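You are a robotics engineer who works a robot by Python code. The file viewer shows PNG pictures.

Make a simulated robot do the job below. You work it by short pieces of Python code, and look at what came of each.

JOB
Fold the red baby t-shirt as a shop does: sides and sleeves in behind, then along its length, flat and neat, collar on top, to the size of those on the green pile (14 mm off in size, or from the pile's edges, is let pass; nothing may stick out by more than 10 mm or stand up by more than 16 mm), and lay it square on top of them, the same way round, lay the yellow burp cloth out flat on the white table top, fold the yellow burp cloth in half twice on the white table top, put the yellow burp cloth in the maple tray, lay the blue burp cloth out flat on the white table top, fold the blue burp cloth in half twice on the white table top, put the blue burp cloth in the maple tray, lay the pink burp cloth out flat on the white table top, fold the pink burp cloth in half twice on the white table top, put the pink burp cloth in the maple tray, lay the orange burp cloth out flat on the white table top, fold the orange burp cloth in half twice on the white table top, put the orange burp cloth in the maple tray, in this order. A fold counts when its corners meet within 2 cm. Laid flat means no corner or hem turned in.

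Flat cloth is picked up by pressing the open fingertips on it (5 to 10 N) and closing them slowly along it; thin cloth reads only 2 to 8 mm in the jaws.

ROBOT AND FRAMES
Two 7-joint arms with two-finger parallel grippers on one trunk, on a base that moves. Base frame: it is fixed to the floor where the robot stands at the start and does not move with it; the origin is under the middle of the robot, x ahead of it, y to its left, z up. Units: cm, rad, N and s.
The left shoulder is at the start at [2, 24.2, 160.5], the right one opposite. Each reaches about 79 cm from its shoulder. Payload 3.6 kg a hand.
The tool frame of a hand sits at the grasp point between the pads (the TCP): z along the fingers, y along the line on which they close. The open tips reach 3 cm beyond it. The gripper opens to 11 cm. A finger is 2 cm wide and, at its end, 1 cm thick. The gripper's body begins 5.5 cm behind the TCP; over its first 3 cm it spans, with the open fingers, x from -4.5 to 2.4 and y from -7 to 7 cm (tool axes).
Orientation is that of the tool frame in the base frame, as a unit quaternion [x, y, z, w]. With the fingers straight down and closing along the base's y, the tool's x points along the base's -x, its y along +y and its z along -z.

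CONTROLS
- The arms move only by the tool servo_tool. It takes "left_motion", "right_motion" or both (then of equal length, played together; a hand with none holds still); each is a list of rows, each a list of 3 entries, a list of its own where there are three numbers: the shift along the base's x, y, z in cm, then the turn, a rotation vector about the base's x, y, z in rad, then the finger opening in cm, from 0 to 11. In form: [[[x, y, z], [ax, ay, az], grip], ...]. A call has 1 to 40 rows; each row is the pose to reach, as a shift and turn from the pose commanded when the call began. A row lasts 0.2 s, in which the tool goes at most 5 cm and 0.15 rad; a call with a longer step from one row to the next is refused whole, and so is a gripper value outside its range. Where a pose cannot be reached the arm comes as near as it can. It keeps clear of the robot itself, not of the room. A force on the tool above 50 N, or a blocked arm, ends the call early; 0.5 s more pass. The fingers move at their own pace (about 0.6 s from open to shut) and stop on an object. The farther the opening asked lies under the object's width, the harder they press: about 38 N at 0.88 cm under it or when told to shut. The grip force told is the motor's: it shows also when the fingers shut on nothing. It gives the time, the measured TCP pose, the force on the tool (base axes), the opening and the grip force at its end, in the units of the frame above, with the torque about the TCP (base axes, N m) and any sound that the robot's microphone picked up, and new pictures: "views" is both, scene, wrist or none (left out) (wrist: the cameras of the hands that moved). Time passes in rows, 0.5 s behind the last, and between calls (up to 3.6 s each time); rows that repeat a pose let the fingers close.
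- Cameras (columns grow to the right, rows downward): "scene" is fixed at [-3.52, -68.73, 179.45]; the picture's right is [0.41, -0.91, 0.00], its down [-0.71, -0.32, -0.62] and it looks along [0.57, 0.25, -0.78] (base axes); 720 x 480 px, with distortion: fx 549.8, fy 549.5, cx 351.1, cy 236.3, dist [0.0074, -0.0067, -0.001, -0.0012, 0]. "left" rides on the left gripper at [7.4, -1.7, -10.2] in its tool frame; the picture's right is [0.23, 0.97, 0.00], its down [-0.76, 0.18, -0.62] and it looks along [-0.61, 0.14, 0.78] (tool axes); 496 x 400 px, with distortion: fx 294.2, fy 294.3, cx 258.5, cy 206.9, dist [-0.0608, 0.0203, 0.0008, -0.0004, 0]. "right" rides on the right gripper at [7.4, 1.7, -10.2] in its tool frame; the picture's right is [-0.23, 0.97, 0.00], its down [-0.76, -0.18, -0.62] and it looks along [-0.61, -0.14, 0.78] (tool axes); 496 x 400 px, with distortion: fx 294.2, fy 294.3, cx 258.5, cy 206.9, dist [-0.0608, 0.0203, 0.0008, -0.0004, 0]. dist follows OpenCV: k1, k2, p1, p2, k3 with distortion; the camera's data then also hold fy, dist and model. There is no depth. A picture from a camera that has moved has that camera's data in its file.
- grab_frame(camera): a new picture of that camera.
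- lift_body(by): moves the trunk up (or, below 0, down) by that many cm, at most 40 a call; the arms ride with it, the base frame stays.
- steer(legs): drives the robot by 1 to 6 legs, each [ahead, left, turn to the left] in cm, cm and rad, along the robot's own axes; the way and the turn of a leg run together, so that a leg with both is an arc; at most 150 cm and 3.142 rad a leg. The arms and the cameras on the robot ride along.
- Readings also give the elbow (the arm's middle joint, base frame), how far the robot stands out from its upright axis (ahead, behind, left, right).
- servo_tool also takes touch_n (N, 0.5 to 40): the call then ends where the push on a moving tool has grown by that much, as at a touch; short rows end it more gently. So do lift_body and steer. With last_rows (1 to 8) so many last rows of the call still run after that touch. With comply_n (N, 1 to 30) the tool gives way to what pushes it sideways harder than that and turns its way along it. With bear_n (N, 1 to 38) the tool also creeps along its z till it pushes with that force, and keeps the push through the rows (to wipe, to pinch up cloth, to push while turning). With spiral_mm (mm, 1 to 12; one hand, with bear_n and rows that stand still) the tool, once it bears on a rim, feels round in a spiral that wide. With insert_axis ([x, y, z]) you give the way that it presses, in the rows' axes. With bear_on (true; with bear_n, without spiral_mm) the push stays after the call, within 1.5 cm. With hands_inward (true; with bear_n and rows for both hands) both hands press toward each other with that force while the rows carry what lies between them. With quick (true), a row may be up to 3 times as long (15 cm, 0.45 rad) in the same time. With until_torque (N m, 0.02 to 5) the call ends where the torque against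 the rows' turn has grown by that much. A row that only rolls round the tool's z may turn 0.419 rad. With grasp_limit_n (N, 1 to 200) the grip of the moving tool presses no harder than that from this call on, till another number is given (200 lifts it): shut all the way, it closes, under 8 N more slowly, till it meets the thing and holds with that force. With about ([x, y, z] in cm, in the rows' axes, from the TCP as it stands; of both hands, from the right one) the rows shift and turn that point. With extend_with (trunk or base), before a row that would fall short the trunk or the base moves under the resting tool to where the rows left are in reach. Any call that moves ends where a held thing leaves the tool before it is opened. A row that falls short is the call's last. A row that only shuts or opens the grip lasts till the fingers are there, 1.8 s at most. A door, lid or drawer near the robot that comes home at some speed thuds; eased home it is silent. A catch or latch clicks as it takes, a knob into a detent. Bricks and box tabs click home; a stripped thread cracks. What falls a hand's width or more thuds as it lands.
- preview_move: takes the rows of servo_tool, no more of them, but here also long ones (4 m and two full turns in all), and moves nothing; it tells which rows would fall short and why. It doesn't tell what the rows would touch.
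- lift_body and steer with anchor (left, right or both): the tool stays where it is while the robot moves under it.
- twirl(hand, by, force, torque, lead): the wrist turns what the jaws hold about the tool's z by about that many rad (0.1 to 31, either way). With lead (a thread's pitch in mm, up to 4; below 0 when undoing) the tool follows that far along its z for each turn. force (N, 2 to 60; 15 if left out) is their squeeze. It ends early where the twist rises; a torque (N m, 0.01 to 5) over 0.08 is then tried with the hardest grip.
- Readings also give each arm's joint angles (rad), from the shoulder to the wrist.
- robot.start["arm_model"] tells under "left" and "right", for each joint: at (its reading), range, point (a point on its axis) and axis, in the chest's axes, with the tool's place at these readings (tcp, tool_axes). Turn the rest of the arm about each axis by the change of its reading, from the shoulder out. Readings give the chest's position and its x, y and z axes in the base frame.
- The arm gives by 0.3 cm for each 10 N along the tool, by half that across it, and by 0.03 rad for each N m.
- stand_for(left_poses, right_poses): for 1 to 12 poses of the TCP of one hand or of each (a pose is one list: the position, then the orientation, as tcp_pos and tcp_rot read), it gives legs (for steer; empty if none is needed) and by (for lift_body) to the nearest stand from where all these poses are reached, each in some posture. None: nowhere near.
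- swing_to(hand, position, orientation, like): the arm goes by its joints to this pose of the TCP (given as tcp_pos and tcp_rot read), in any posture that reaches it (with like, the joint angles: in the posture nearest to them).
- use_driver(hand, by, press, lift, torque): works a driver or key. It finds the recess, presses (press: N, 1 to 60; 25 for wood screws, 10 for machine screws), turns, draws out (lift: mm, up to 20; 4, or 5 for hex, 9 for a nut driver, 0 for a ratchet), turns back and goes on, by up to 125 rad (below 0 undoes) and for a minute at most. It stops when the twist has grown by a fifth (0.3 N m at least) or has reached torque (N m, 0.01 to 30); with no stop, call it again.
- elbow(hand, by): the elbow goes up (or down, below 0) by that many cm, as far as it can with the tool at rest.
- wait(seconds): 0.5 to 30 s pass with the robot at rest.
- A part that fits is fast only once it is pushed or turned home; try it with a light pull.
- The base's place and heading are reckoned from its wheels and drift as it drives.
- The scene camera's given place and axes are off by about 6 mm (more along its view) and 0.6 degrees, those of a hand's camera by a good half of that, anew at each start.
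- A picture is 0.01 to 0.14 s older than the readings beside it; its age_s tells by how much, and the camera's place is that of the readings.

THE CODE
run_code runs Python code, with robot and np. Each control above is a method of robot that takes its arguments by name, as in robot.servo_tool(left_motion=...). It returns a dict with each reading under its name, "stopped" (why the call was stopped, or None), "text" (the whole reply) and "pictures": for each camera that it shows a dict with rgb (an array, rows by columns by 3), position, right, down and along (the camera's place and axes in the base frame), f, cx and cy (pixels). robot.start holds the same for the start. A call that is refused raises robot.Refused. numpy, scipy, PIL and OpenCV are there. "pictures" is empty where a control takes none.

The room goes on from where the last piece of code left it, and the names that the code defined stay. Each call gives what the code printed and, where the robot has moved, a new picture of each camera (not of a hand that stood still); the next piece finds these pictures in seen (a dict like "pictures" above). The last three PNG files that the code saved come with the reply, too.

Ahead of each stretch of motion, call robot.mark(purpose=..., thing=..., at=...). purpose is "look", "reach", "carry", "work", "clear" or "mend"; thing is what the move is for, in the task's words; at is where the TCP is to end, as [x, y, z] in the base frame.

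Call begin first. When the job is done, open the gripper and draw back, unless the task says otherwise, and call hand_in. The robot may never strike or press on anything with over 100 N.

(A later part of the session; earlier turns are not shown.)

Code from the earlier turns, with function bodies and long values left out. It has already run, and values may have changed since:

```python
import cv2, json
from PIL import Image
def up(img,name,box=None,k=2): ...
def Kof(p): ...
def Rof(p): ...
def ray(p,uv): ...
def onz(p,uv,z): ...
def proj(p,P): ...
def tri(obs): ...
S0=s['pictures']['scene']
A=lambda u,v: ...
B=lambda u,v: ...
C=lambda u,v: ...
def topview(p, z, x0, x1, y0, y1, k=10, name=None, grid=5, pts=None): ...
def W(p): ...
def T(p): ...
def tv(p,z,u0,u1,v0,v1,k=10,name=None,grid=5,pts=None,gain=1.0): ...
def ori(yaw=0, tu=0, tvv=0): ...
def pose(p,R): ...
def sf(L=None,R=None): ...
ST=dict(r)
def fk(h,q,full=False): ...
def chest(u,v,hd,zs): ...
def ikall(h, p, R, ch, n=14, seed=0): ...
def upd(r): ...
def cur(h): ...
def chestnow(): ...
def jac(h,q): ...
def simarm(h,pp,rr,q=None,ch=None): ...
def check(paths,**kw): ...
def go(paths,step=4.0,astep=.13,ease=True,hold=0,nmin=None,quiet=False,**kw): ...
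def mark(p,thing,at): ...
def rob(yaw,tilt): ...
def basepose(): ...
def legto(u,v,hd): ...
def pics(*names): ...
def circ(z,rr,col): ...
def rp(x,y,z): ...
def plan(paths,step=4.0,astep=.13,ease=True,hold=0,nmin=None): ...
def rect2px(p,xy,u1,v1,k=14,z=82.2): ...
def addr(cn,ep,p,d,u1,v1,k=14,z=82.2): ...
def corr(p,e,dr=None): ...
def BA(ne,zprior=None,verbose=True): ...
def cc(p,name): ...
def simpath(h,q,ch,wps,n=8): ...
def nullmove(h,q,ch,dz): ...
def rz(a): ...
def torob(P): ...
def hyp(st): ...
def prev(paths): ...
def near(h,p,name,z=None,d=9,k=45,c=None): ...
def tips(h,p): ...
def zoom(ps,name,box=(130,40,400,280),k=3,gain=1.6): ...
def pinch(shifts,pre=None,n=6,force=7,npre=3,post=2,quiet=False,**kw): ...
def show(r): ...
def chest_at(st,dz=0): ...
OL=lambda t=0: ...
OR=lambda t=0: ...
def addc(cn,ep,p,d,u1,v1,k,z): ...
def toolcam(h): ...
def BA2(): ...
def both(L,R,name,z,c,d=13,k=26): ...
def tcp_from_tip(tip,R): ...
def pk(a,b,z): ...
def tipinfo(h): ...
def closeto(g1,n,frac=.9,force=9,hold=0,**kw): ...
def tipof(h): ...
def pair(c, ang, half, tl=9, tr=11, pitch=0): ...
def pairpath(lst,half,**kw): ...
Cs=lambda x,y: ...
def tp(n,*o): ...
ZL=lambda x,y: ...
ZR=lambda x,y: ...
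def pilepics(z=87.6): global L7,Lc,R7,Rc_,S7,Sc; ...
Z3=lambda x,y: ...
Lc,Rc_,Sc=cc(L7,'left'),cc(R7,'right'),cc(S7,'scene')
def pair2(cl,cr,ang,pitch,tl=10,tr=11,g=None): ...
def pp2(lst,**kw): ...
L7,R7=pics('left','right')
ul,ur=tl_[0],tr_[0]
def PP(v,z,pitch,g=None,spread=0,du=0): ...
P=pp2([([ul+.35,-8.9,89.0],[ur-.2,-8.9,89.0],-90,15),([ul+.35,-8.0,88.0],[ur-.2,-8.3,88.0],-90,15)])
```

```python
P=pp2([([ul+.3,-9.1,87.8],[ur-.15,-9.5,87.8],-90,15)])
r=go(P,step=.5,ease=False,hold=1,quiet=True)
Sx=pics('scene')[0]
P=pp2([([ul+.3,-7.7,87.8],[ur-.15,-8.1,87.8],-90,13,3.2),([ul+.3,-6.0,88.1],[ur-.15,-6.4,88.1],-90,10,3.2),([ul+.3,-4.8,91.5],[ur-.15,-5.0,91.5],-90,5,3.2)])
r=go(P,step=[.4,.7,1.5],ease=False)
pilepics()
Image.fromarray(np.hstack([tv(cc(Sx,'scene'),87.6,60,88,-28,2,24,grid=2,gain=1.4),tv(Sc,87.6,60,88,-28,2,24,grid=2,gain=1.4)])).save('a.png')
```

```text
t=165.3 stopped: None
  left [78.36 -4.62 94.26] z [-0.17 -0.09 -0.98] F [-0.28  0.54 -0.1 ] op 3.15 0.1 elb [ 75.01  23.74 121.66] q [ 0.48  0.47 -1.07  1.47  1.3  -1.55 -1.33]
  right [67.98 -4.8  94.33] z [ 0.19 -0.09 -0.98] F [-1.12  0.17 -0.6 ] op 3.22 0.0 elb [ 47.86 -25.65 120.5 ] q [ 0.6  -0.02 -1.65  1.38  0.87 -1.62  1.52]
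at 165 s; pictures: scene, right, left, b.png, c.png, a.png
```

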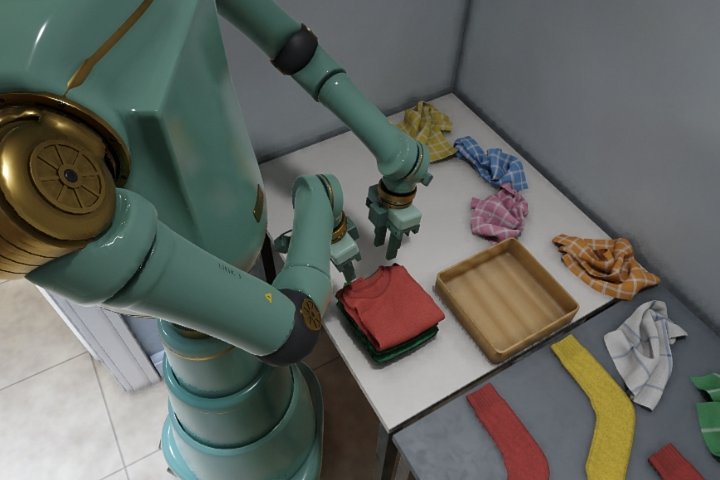

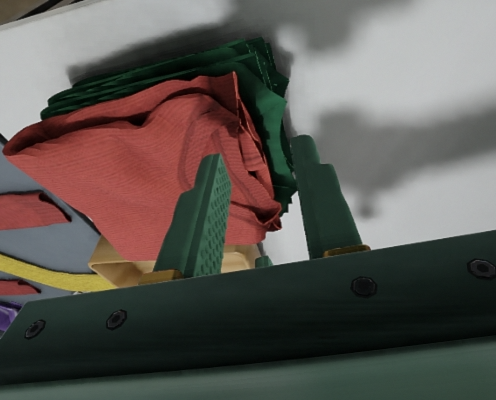

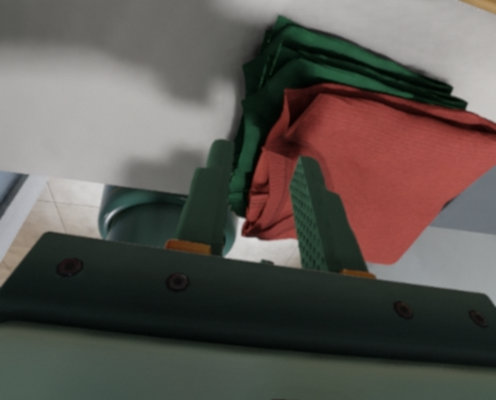

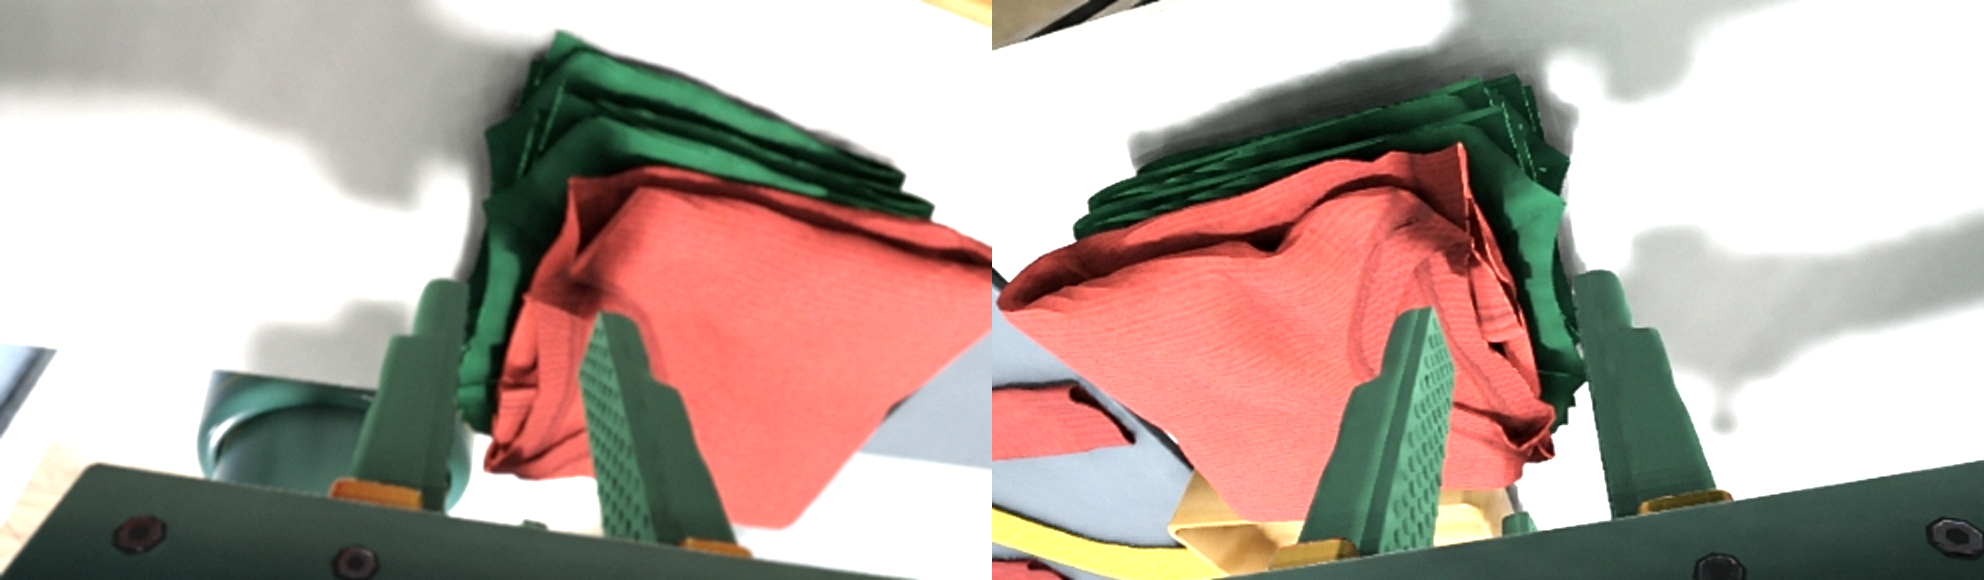

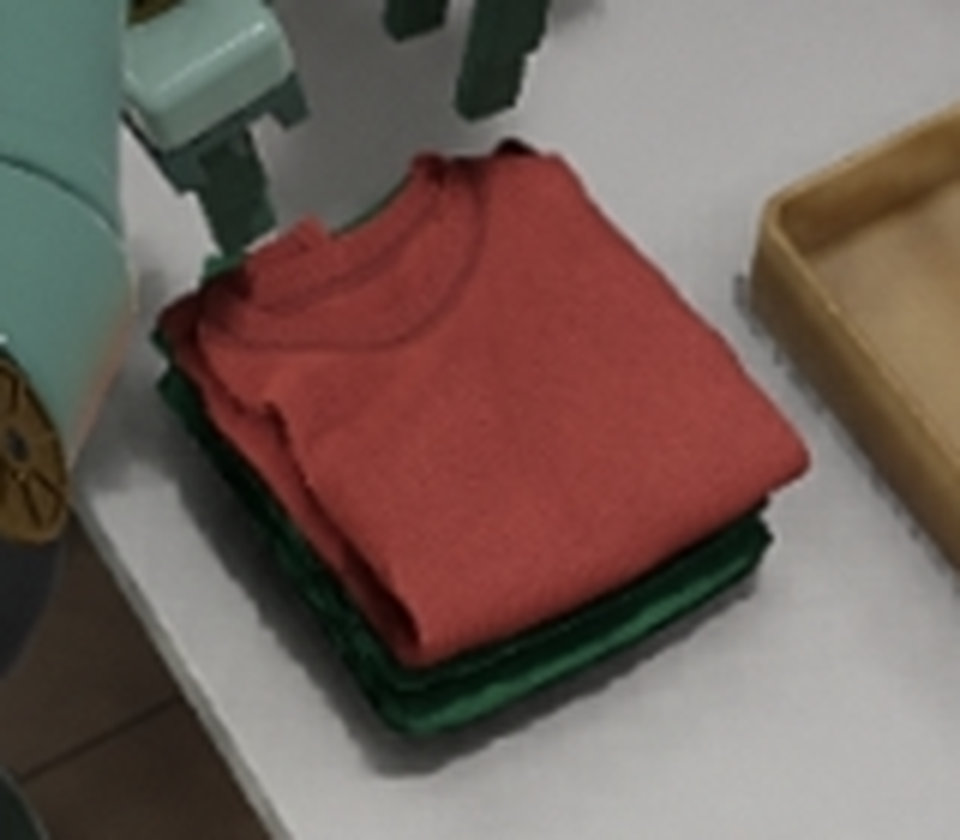

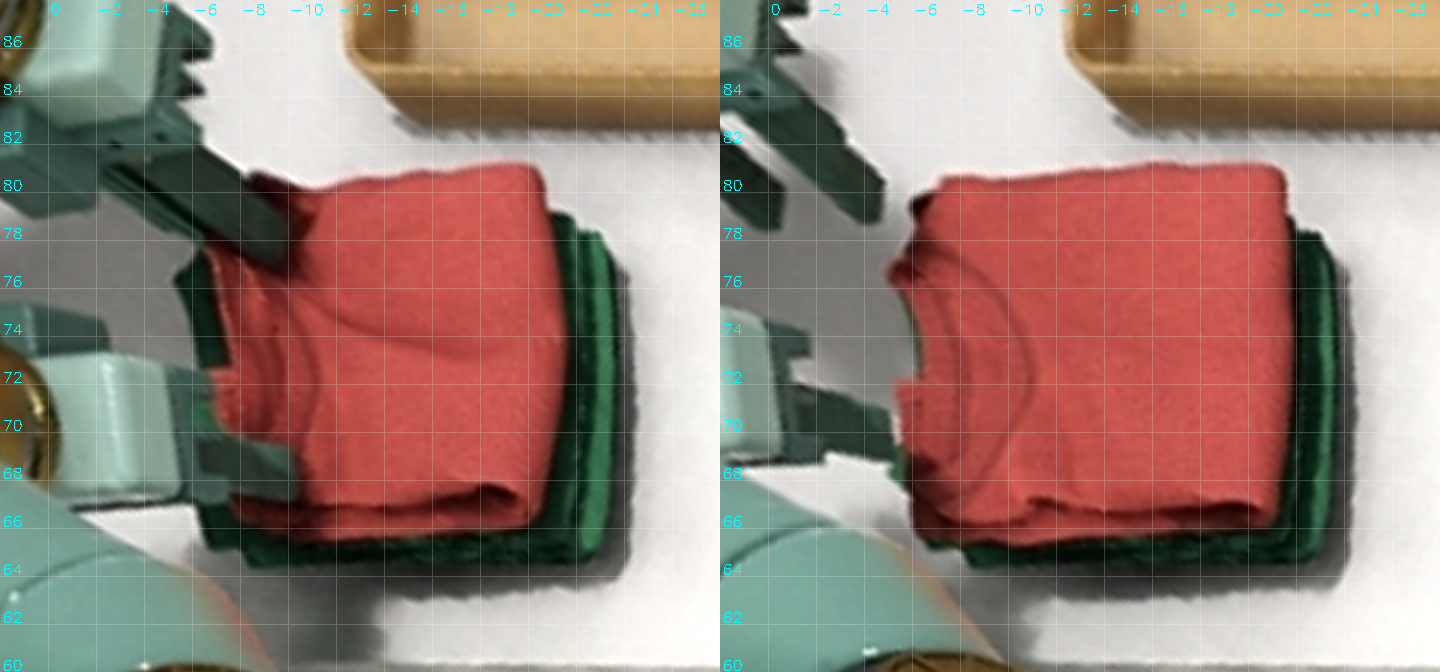

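```python
mark('mend','red baby t-shirt',[77.8,-3.5,90])
P=pp2([([77.3,-8.6,90.8],[68.3,-10.6,91],-90,3,.4),([77.3,-9.6,87.5],[68.3,-11.6,87.7],-90,3,.4),([77.3,-6.6,87.2],[68.3,-7.6,87.25],-90,0,.4),([77.3,-3.4,86.95],[68.3,-3.4,86.95],-90,-2,.4),([77.3,-2.8,91.5],[68.3,-3.5,91.5],-90,0,4)],tl=11,tr=12)
check(P,step=[2,1.2,.7,.7,1.8])
r=go(P,step=[2,1.2,.7,.7,1.8],ease=False)
pilepics()
zoom([L7,R7],'b.png',(0,0,496,290),2,1.9)
```

```text
22 rows: every row is in reach
  left q_end [ 0.49  0.48 -1.09  1.47  1.36 -1.66 -1.27] elbow end [ 75.25  24.13 121.69] max v 24.1 min z 120.6 err 0.0
  right q_end [ 0.58 -0.   -1.64  1.41  0.85 -1.53  1.48] elbow end [ 47.   -25.95 120.34] max v -24.6 min z 119.9 err 0.0
t=169.9 stopped: None
  left [77.87 -2.88 94.57] z [-0.19 -0.   -0.98] F [ 0.44  0.08 -0.7 ] op 4.01 0.0 elb [ 75.5   24.46 121.9 ] q [ 0.5   0.48 -1.1   1.48  1.36 -1.66 -1.26]
  right [67.66 -3.66 94.47] z [ 0.21 -0.   -0.98] F [0.6 0.2 0.5] op 3.97 0.1 elb [ 47.   -26.19 120.32] q [ 0.58  0.01 -1.64  1.42  0.85 -1.54  1.48]
at 170 s; pictures: scene, right, left, c.png, a.png, b.png
```

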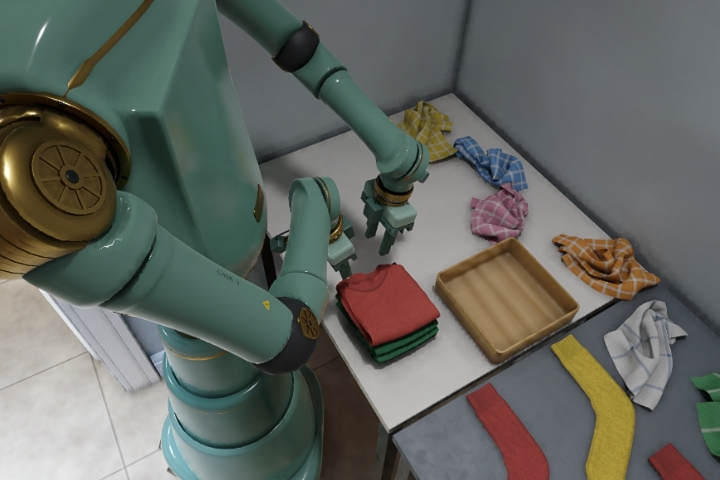

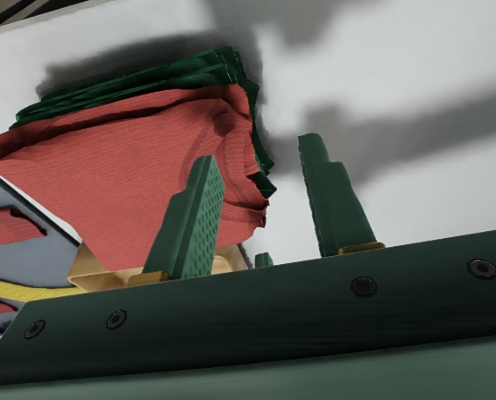

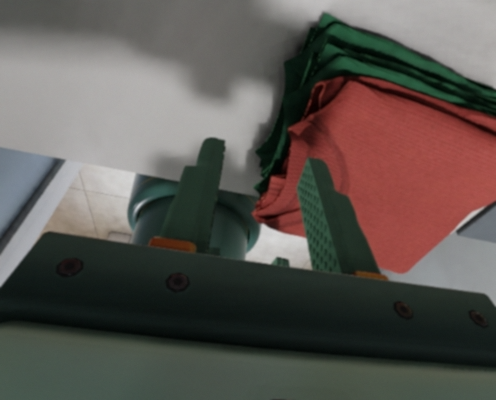

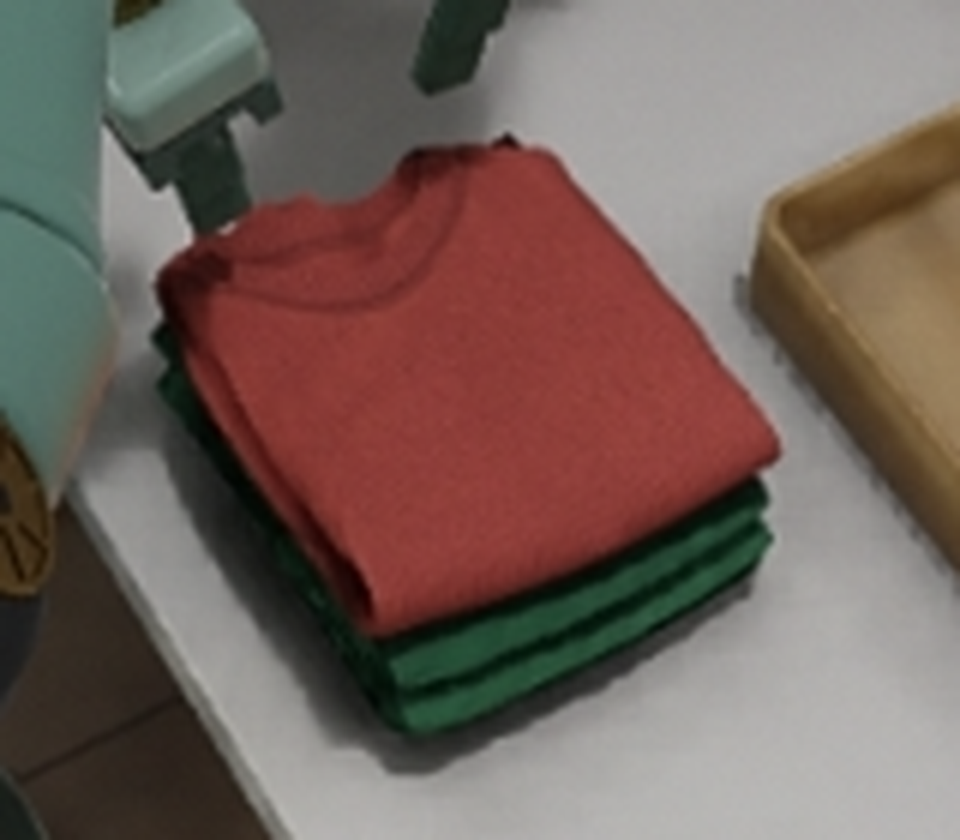

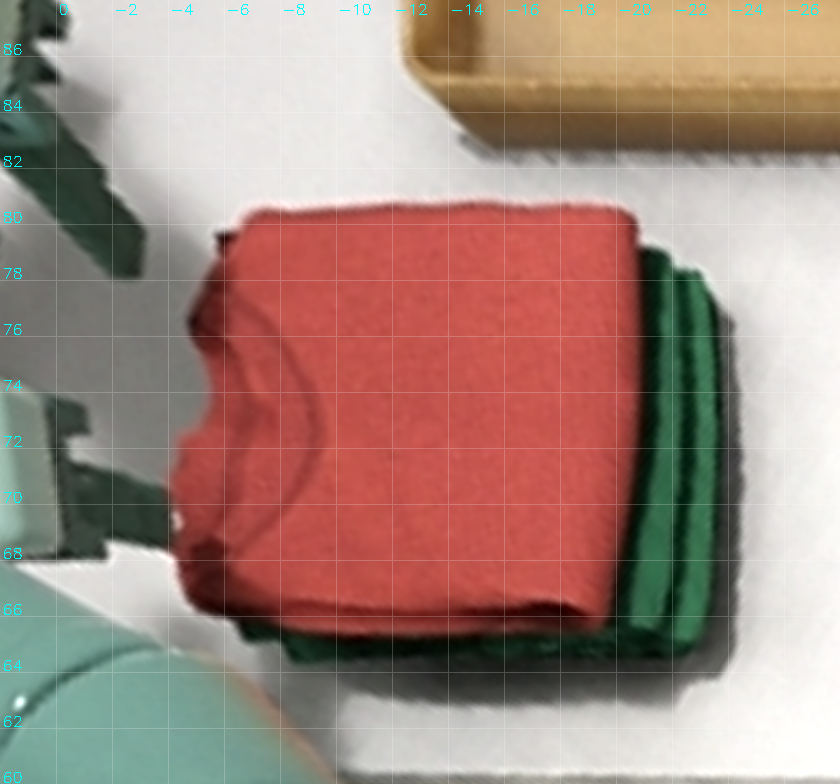

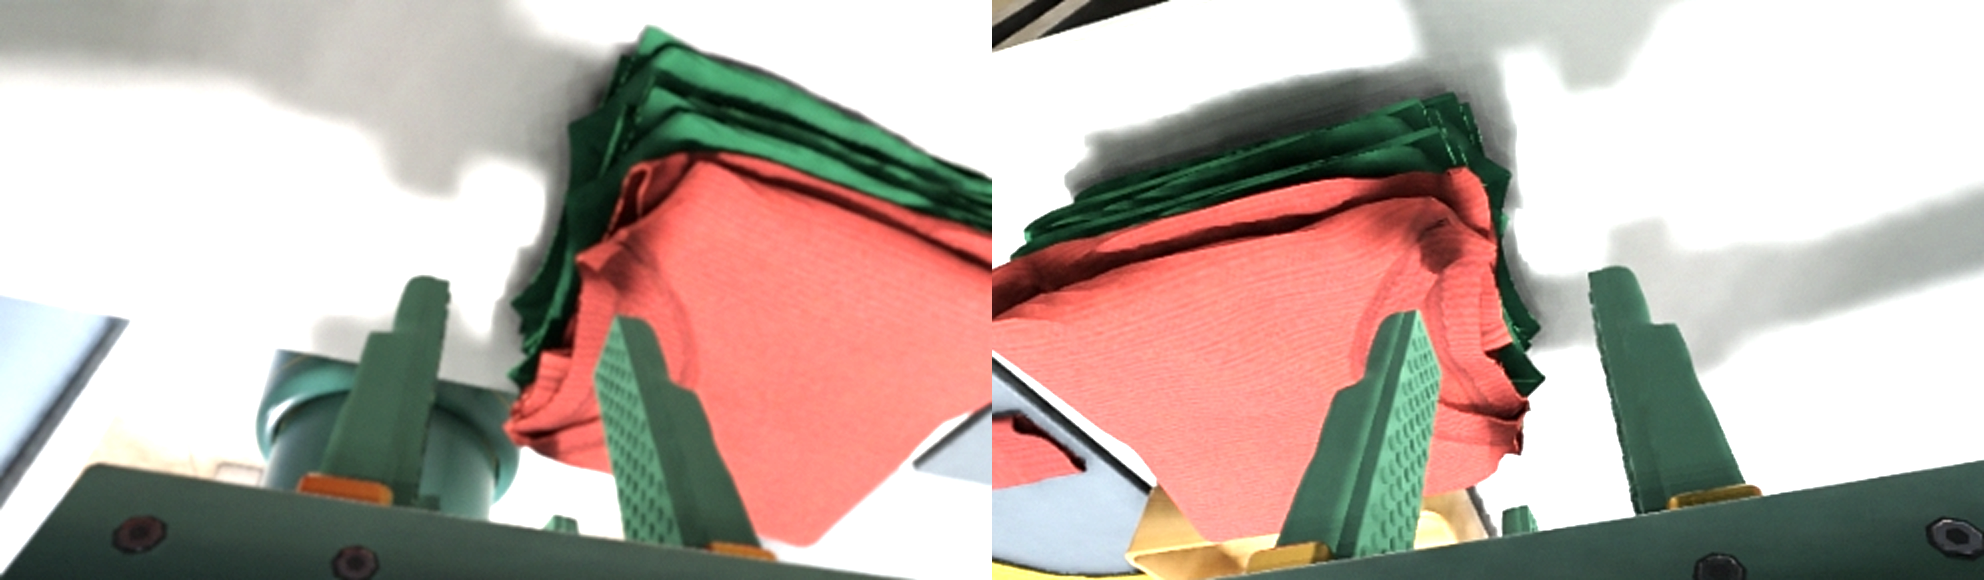

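```python
import inspect
S,L,R=pics('scene','left','right')
Image.fromarray(S['rgb']).save('s.png')
Image.fromarray(np.hstack([L['rgb'],R['rgb']])).resize((1984,800),Image.LANCZOS).save('h.png')
both(L,R,'a.png',87.3,[73,-12],d=13,k=30)
show(dict(ST,text='',stopped=None))
```

```text
t=169.9 stopped: None
  > 
  left [77.87 -2.88 94.57] z [-0.19 -0.   -0.98] F [ 0.44  0.08 -0.7 ] op 4.01 0.0 elb [ 75.5   24.46 121.9 ] q [ 0.5   0.48 -1.1   1.48  1.36 -1.66 -1.26]
  right [67.66 -3.66 94.47] z [ 0.21 -0.   -0.98] F [0.6 0.2 0.5] op 3.97 0.1 elb [ 47.   -26.19 120.32] q [ 0.58  0.01 -1.64  1.42  0.85 -1.54  1.48]
at 170 s; pictures: s.png, h.png, a.png
```

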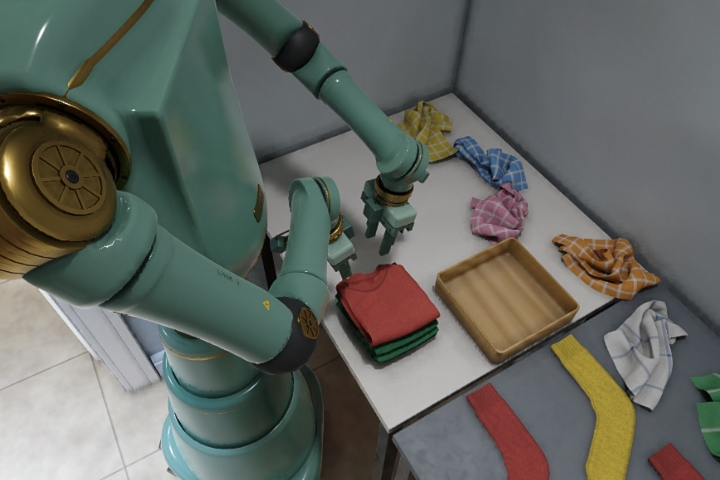

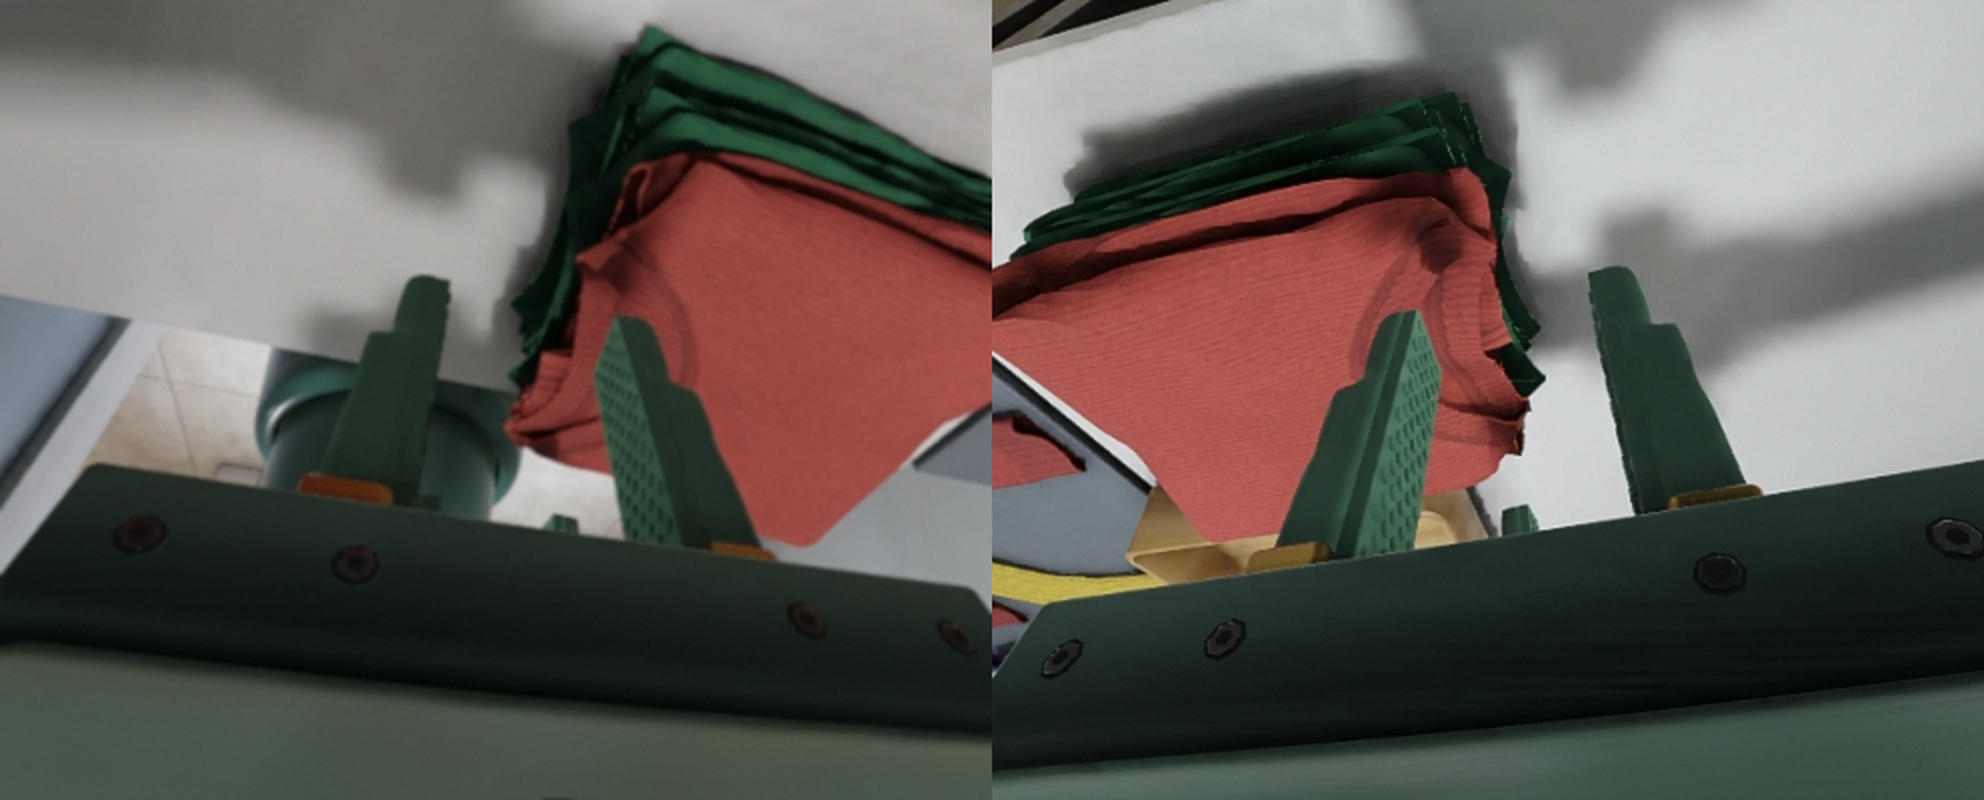

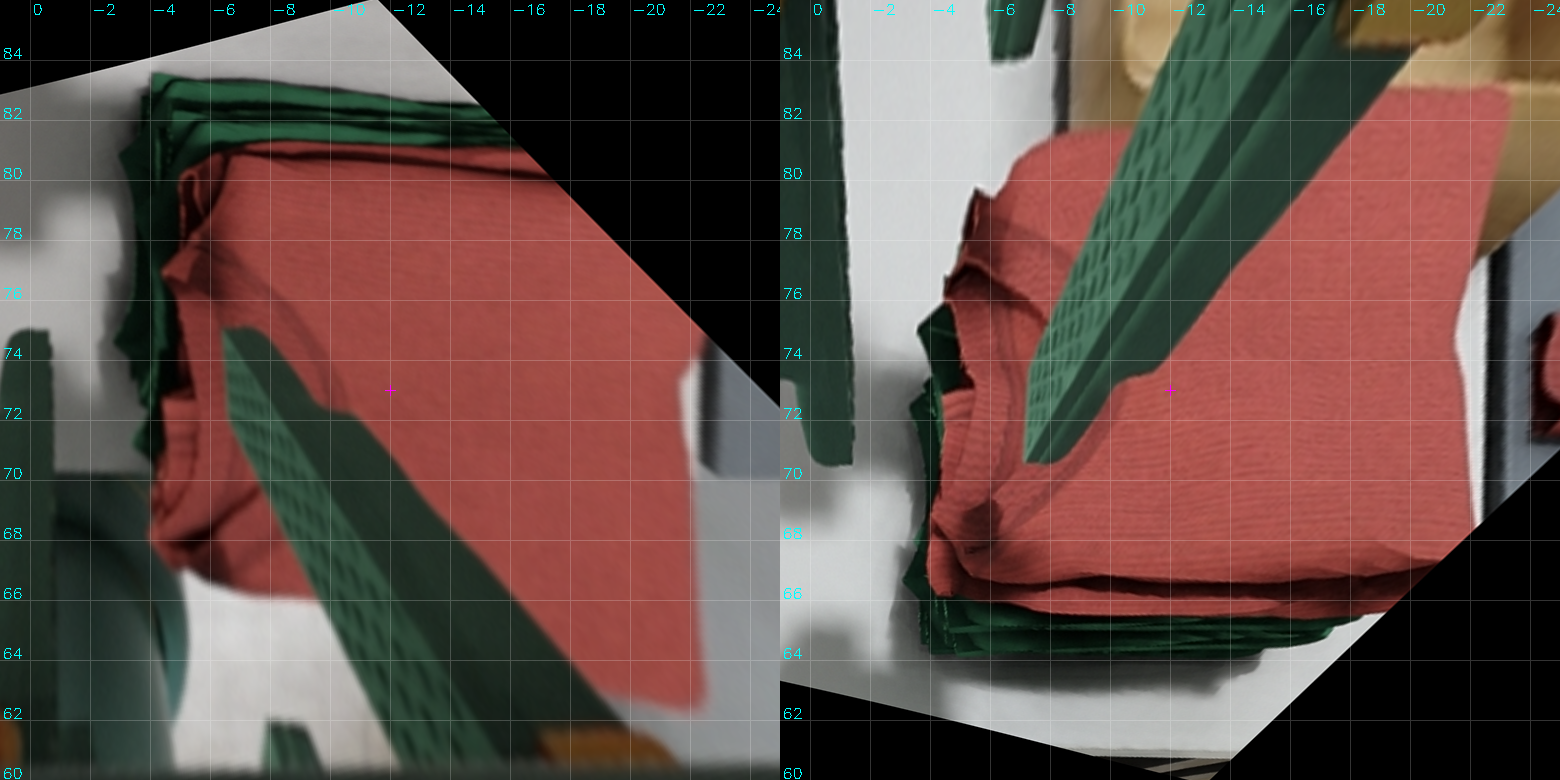

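```python
SS=[robot.grab_frame(camera='scene')['pictures']['scene'] for i in range(4)]
up(np.mean([s['rgb'] for s in SS],0).astype(np.uint8),'z.png',(325,250,455,375),10)
```

```text
at 170 s; pictures: z.png
```

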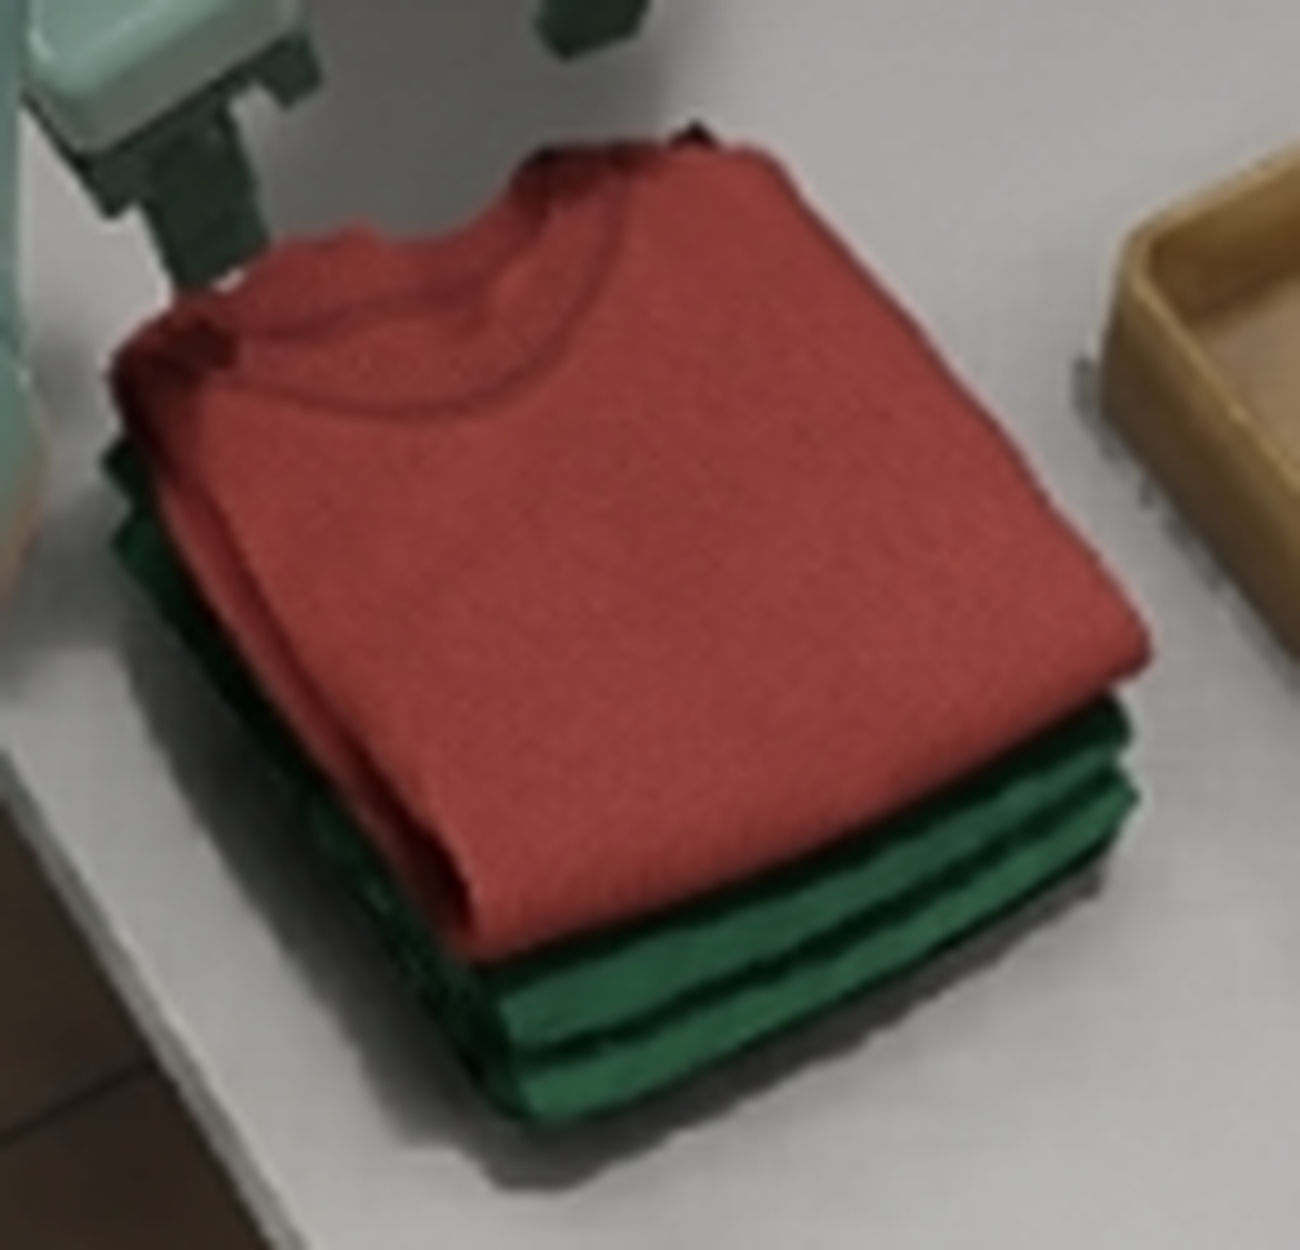

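```python
Sc=cc(S,'scene');Lc=cc(L,'left');Rc=cc(R,'right')
tp('near fold top',(Sc,(370.3,337.2)),(Lc,(403,272.5)))
tp('near fold top2',(Sc,(368.5,333.5)),(Lc,(395,272.5)))
for z in (86,87,88,89):
    print(z,'near apex',T(onz(Sc,(372.3,342),z)),'near bottom',T(onz(Sc,(372.5,346),z)),'far apex',T(onz(Sc,(440,315),z)),'far bot',T(onz(Sc,(437,318),z)),'mid bot',T(onz(Sc,(405,335),z)))
for z in (81,82,83,84):
    print(z,'green2 near apex',T(onz(Sc,(375.5,351),z)),'g2 far',T(onz(Sc,(438,323),z)),'g1 near',T(onz(Sc,(378,359),z)),'g1 far',T(onz(Sc,(438.6,329.5),z)))
```

```text
near fold top [ 65.91 -19.01  89.61] [0.21, 0.21]
near fold top2 [ 65.93 -18.2   89.72] [0.13, 0.13]
86 near apex [ 66.68 -18.32  86.  ] near bottom [ 66.28 -19.04  86.  ] far apex [ 81.1  -19.97  86.  ] far bot [ 80.21 -20.22  86.  ] mid bot [ 72.8  -20.17  86.  ]
87 near apex [ 66.37 -18.74  87.  ] near bottom [ 65.98 -19.46  87.  ] far apex [ 80.64 -20.38  87.  ] far bot [ 79.76 -20.63  87.  ] mid bot [ 72.43 -20.58  87.  ]
88 near apex [ 66.07 -19.17  88.  ] near bottom [ 65.68 -19.88  88.  ] far apex [ 80.18 -20.79  88.  ] far bot [ 79.31 -21.03  88.  ] mid bot [ 72.06 -20.99  88.  ]
89 near apex [ 65.77 -19.59  89.  ] near bottom [ 65.38 -20.29  89.  ] far apex [ 79.72 -21.2   89.  ] far bot [ 78.86 -21.44  89.  ] mid bot [ 71.69 -21.39  89.  ]
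81 green2 near apex [ 67.72 -18.16  81.  ] g2 far [ 81.95 -19.24  81.  ] g1 near [ 67.24 -19.85  81.  ] g1 far [ 81.18 -20.51  81.  ]
82 green2 near apex [ 67.42 -18.57  82.  ] g2 far [ 81.51 -19.63  82.  ] g1 near [ 66.95 -20.23  82.  ] g1 far [ 80.75 -20.89  82.  ]
83 green2 near apex [ 67.12 -18.97  83.  ] g2 far [ 81.06 -20.03  83.  ] g1 near [ 66.66 -20.62  83.  ] g1 far [ 80.31 -21.27  83.  ]
84 green2 near apex [ 66.82 -19.38  84.  ] g2 far [ 80.62 -20.42  84.  ] g1 near [ 66.36 -21.01  84.  ] g1 far [ 79.87 -21.65  84.  ]
at 170 s; pictures: none, as the robot has not moved
```

```python
a=cv2.resize(S0['rgb'][250:375,325:455],None,fx=7,fy=7,interpolation=cv2.INTER_CUBIC)
b=cv2.resize(S['rgb'][250:375,325:455],None,fx=7,fy=7,interpolation=cv2.INTER_CUBIC)
Image.fromarray(np.clip(np.hstack([a,b])*1.4,0,255).astype(np.uint8)).save('z.png')
```

```text
at 170 s; pictures: z.png
```

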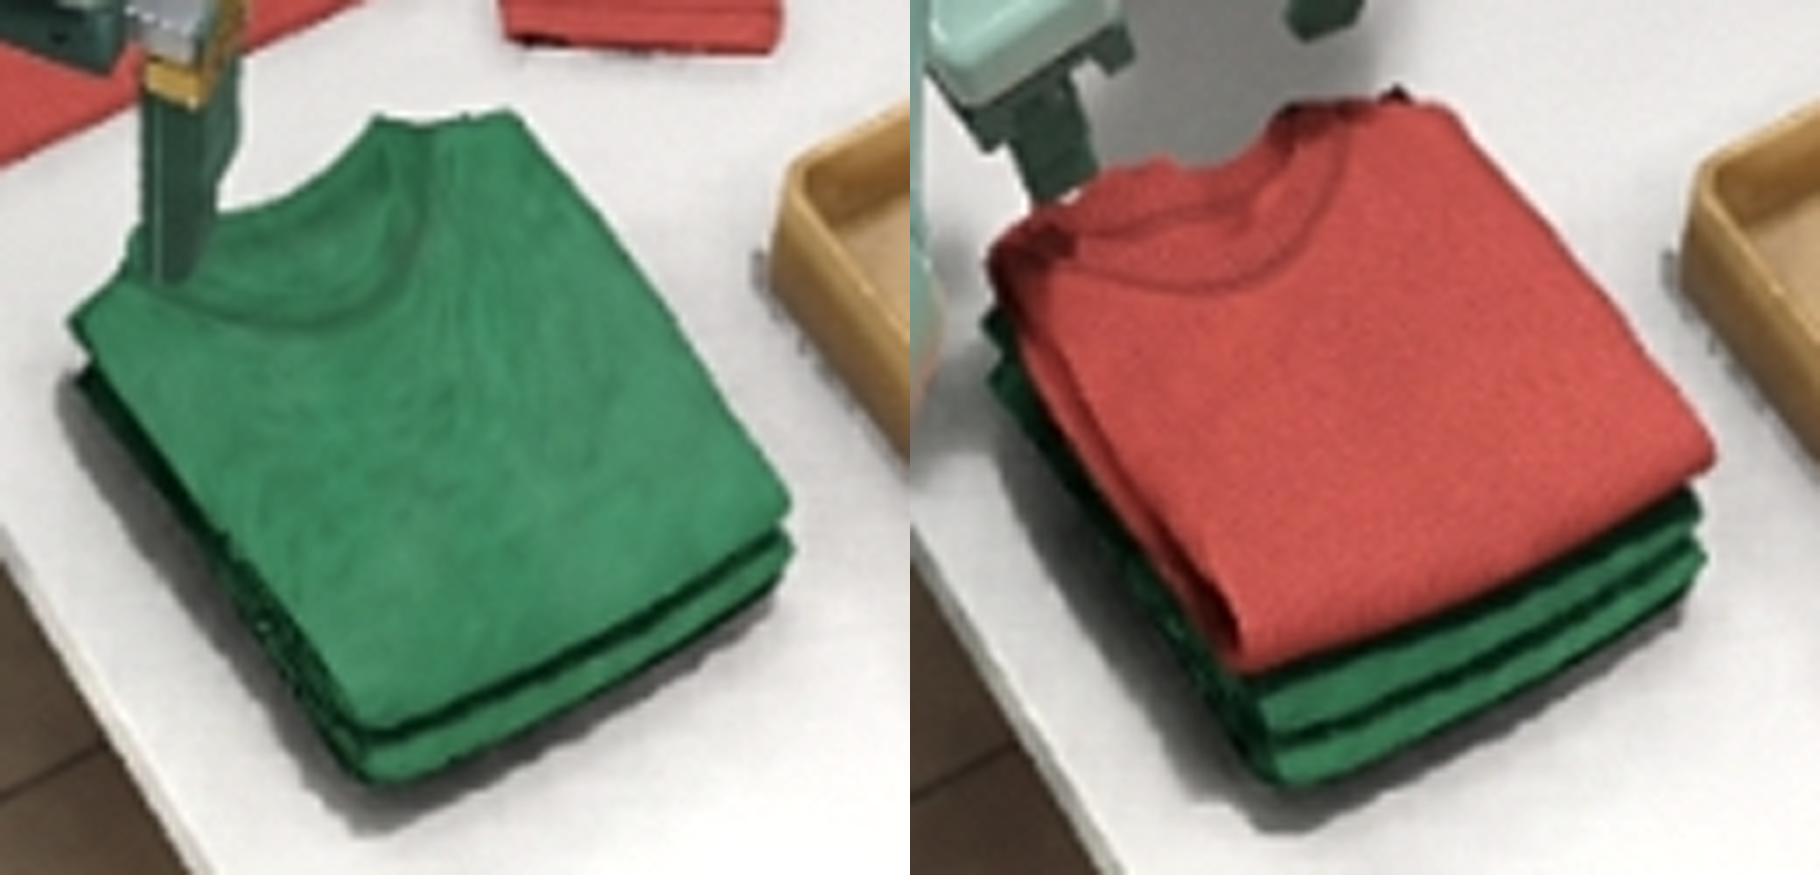

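```python
pL,RL,_=cur('left');pR,RR,_=cur('right')
P={'left':[([78.6,-10,97.5],None,4),([79.2,-19.0,97.5],None,4)],'right':[([67.4,-10.5,97.5],None,4),([66.6,-18.5,97.5],None,4)]}
check(P)
```

```text
7 rows: every row is in reach
  left q_end [ 0.78 -0.01 -1.1   0.85  1.37 -1.66 -1.37] elbow end [ 74.16   7.17 125.1 ] max v 23.3 min z 121.8 err 0.0
  right q_end [ 0.71  0.4  -1.56  1.71  0.98 -1.47  1.3 ] elbow end [ 42.52 -37.82 123.74] max v -27.1 min z 120.5 err 0.0
at 170 s; pictures: scene
```

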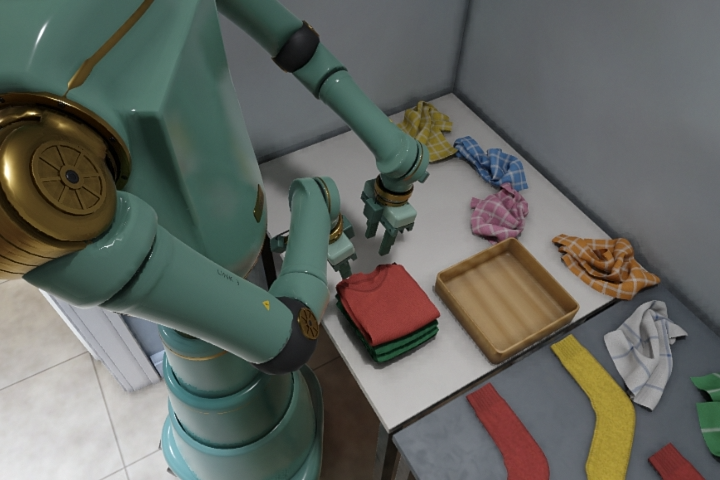

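```python
mark('reach','red baby t-shirt',[79.2,-19,97.5])
P={'left':[([78.6,-10,97.5],None,5),([79.2,-19.0,97.5],None,6)],'right':[([67.4,-10.5,97.5],None,5),([66.6,-18.5,97.5],None,6)]}
go(P)
S,L2,R2=pics('scene','left','right')
Image.fromarray(np.clip(np.hstack([L2['rgb'],R2['rgb']])*1.3,0,255).astype(np.uint8)).resize((1984,800),Image.LANCZOS).save('h.png')
both(L2,R2,'a.png',87.3,[73,-14],d=13,k=30)
print(T(cc(L2,'left')['position']),T(cc(R2,'right')['position']))
```

```text
t=172.3 stopped: None
  left [ 78.87 -19.04  97.31] z [-0.19 -0.   -0.98] F [-0.26 -0.32 -0.1 ] op 5.92 0.1 elb [ 74.24   7.53 124.84] q [ 0.76 -0.01 -1.08  0.86  1.36 -1.67 -1.35]
  right [ 66.4  -18.38  97.75] z [ 0.2  -0.   -0.98] F [0.7  0.39 0.  ] op 5.99 0.1 elb [ 42.81 -37.84 123.91] q [ 0.7   0.41 -1.55  1.72  0.99 -1.49  1.31]
[ 88.01 -16.89 105.94] [ 57.43 -16.8  105.89]
at 172 s; pictures: scene, right, left, h.png, a.png
```

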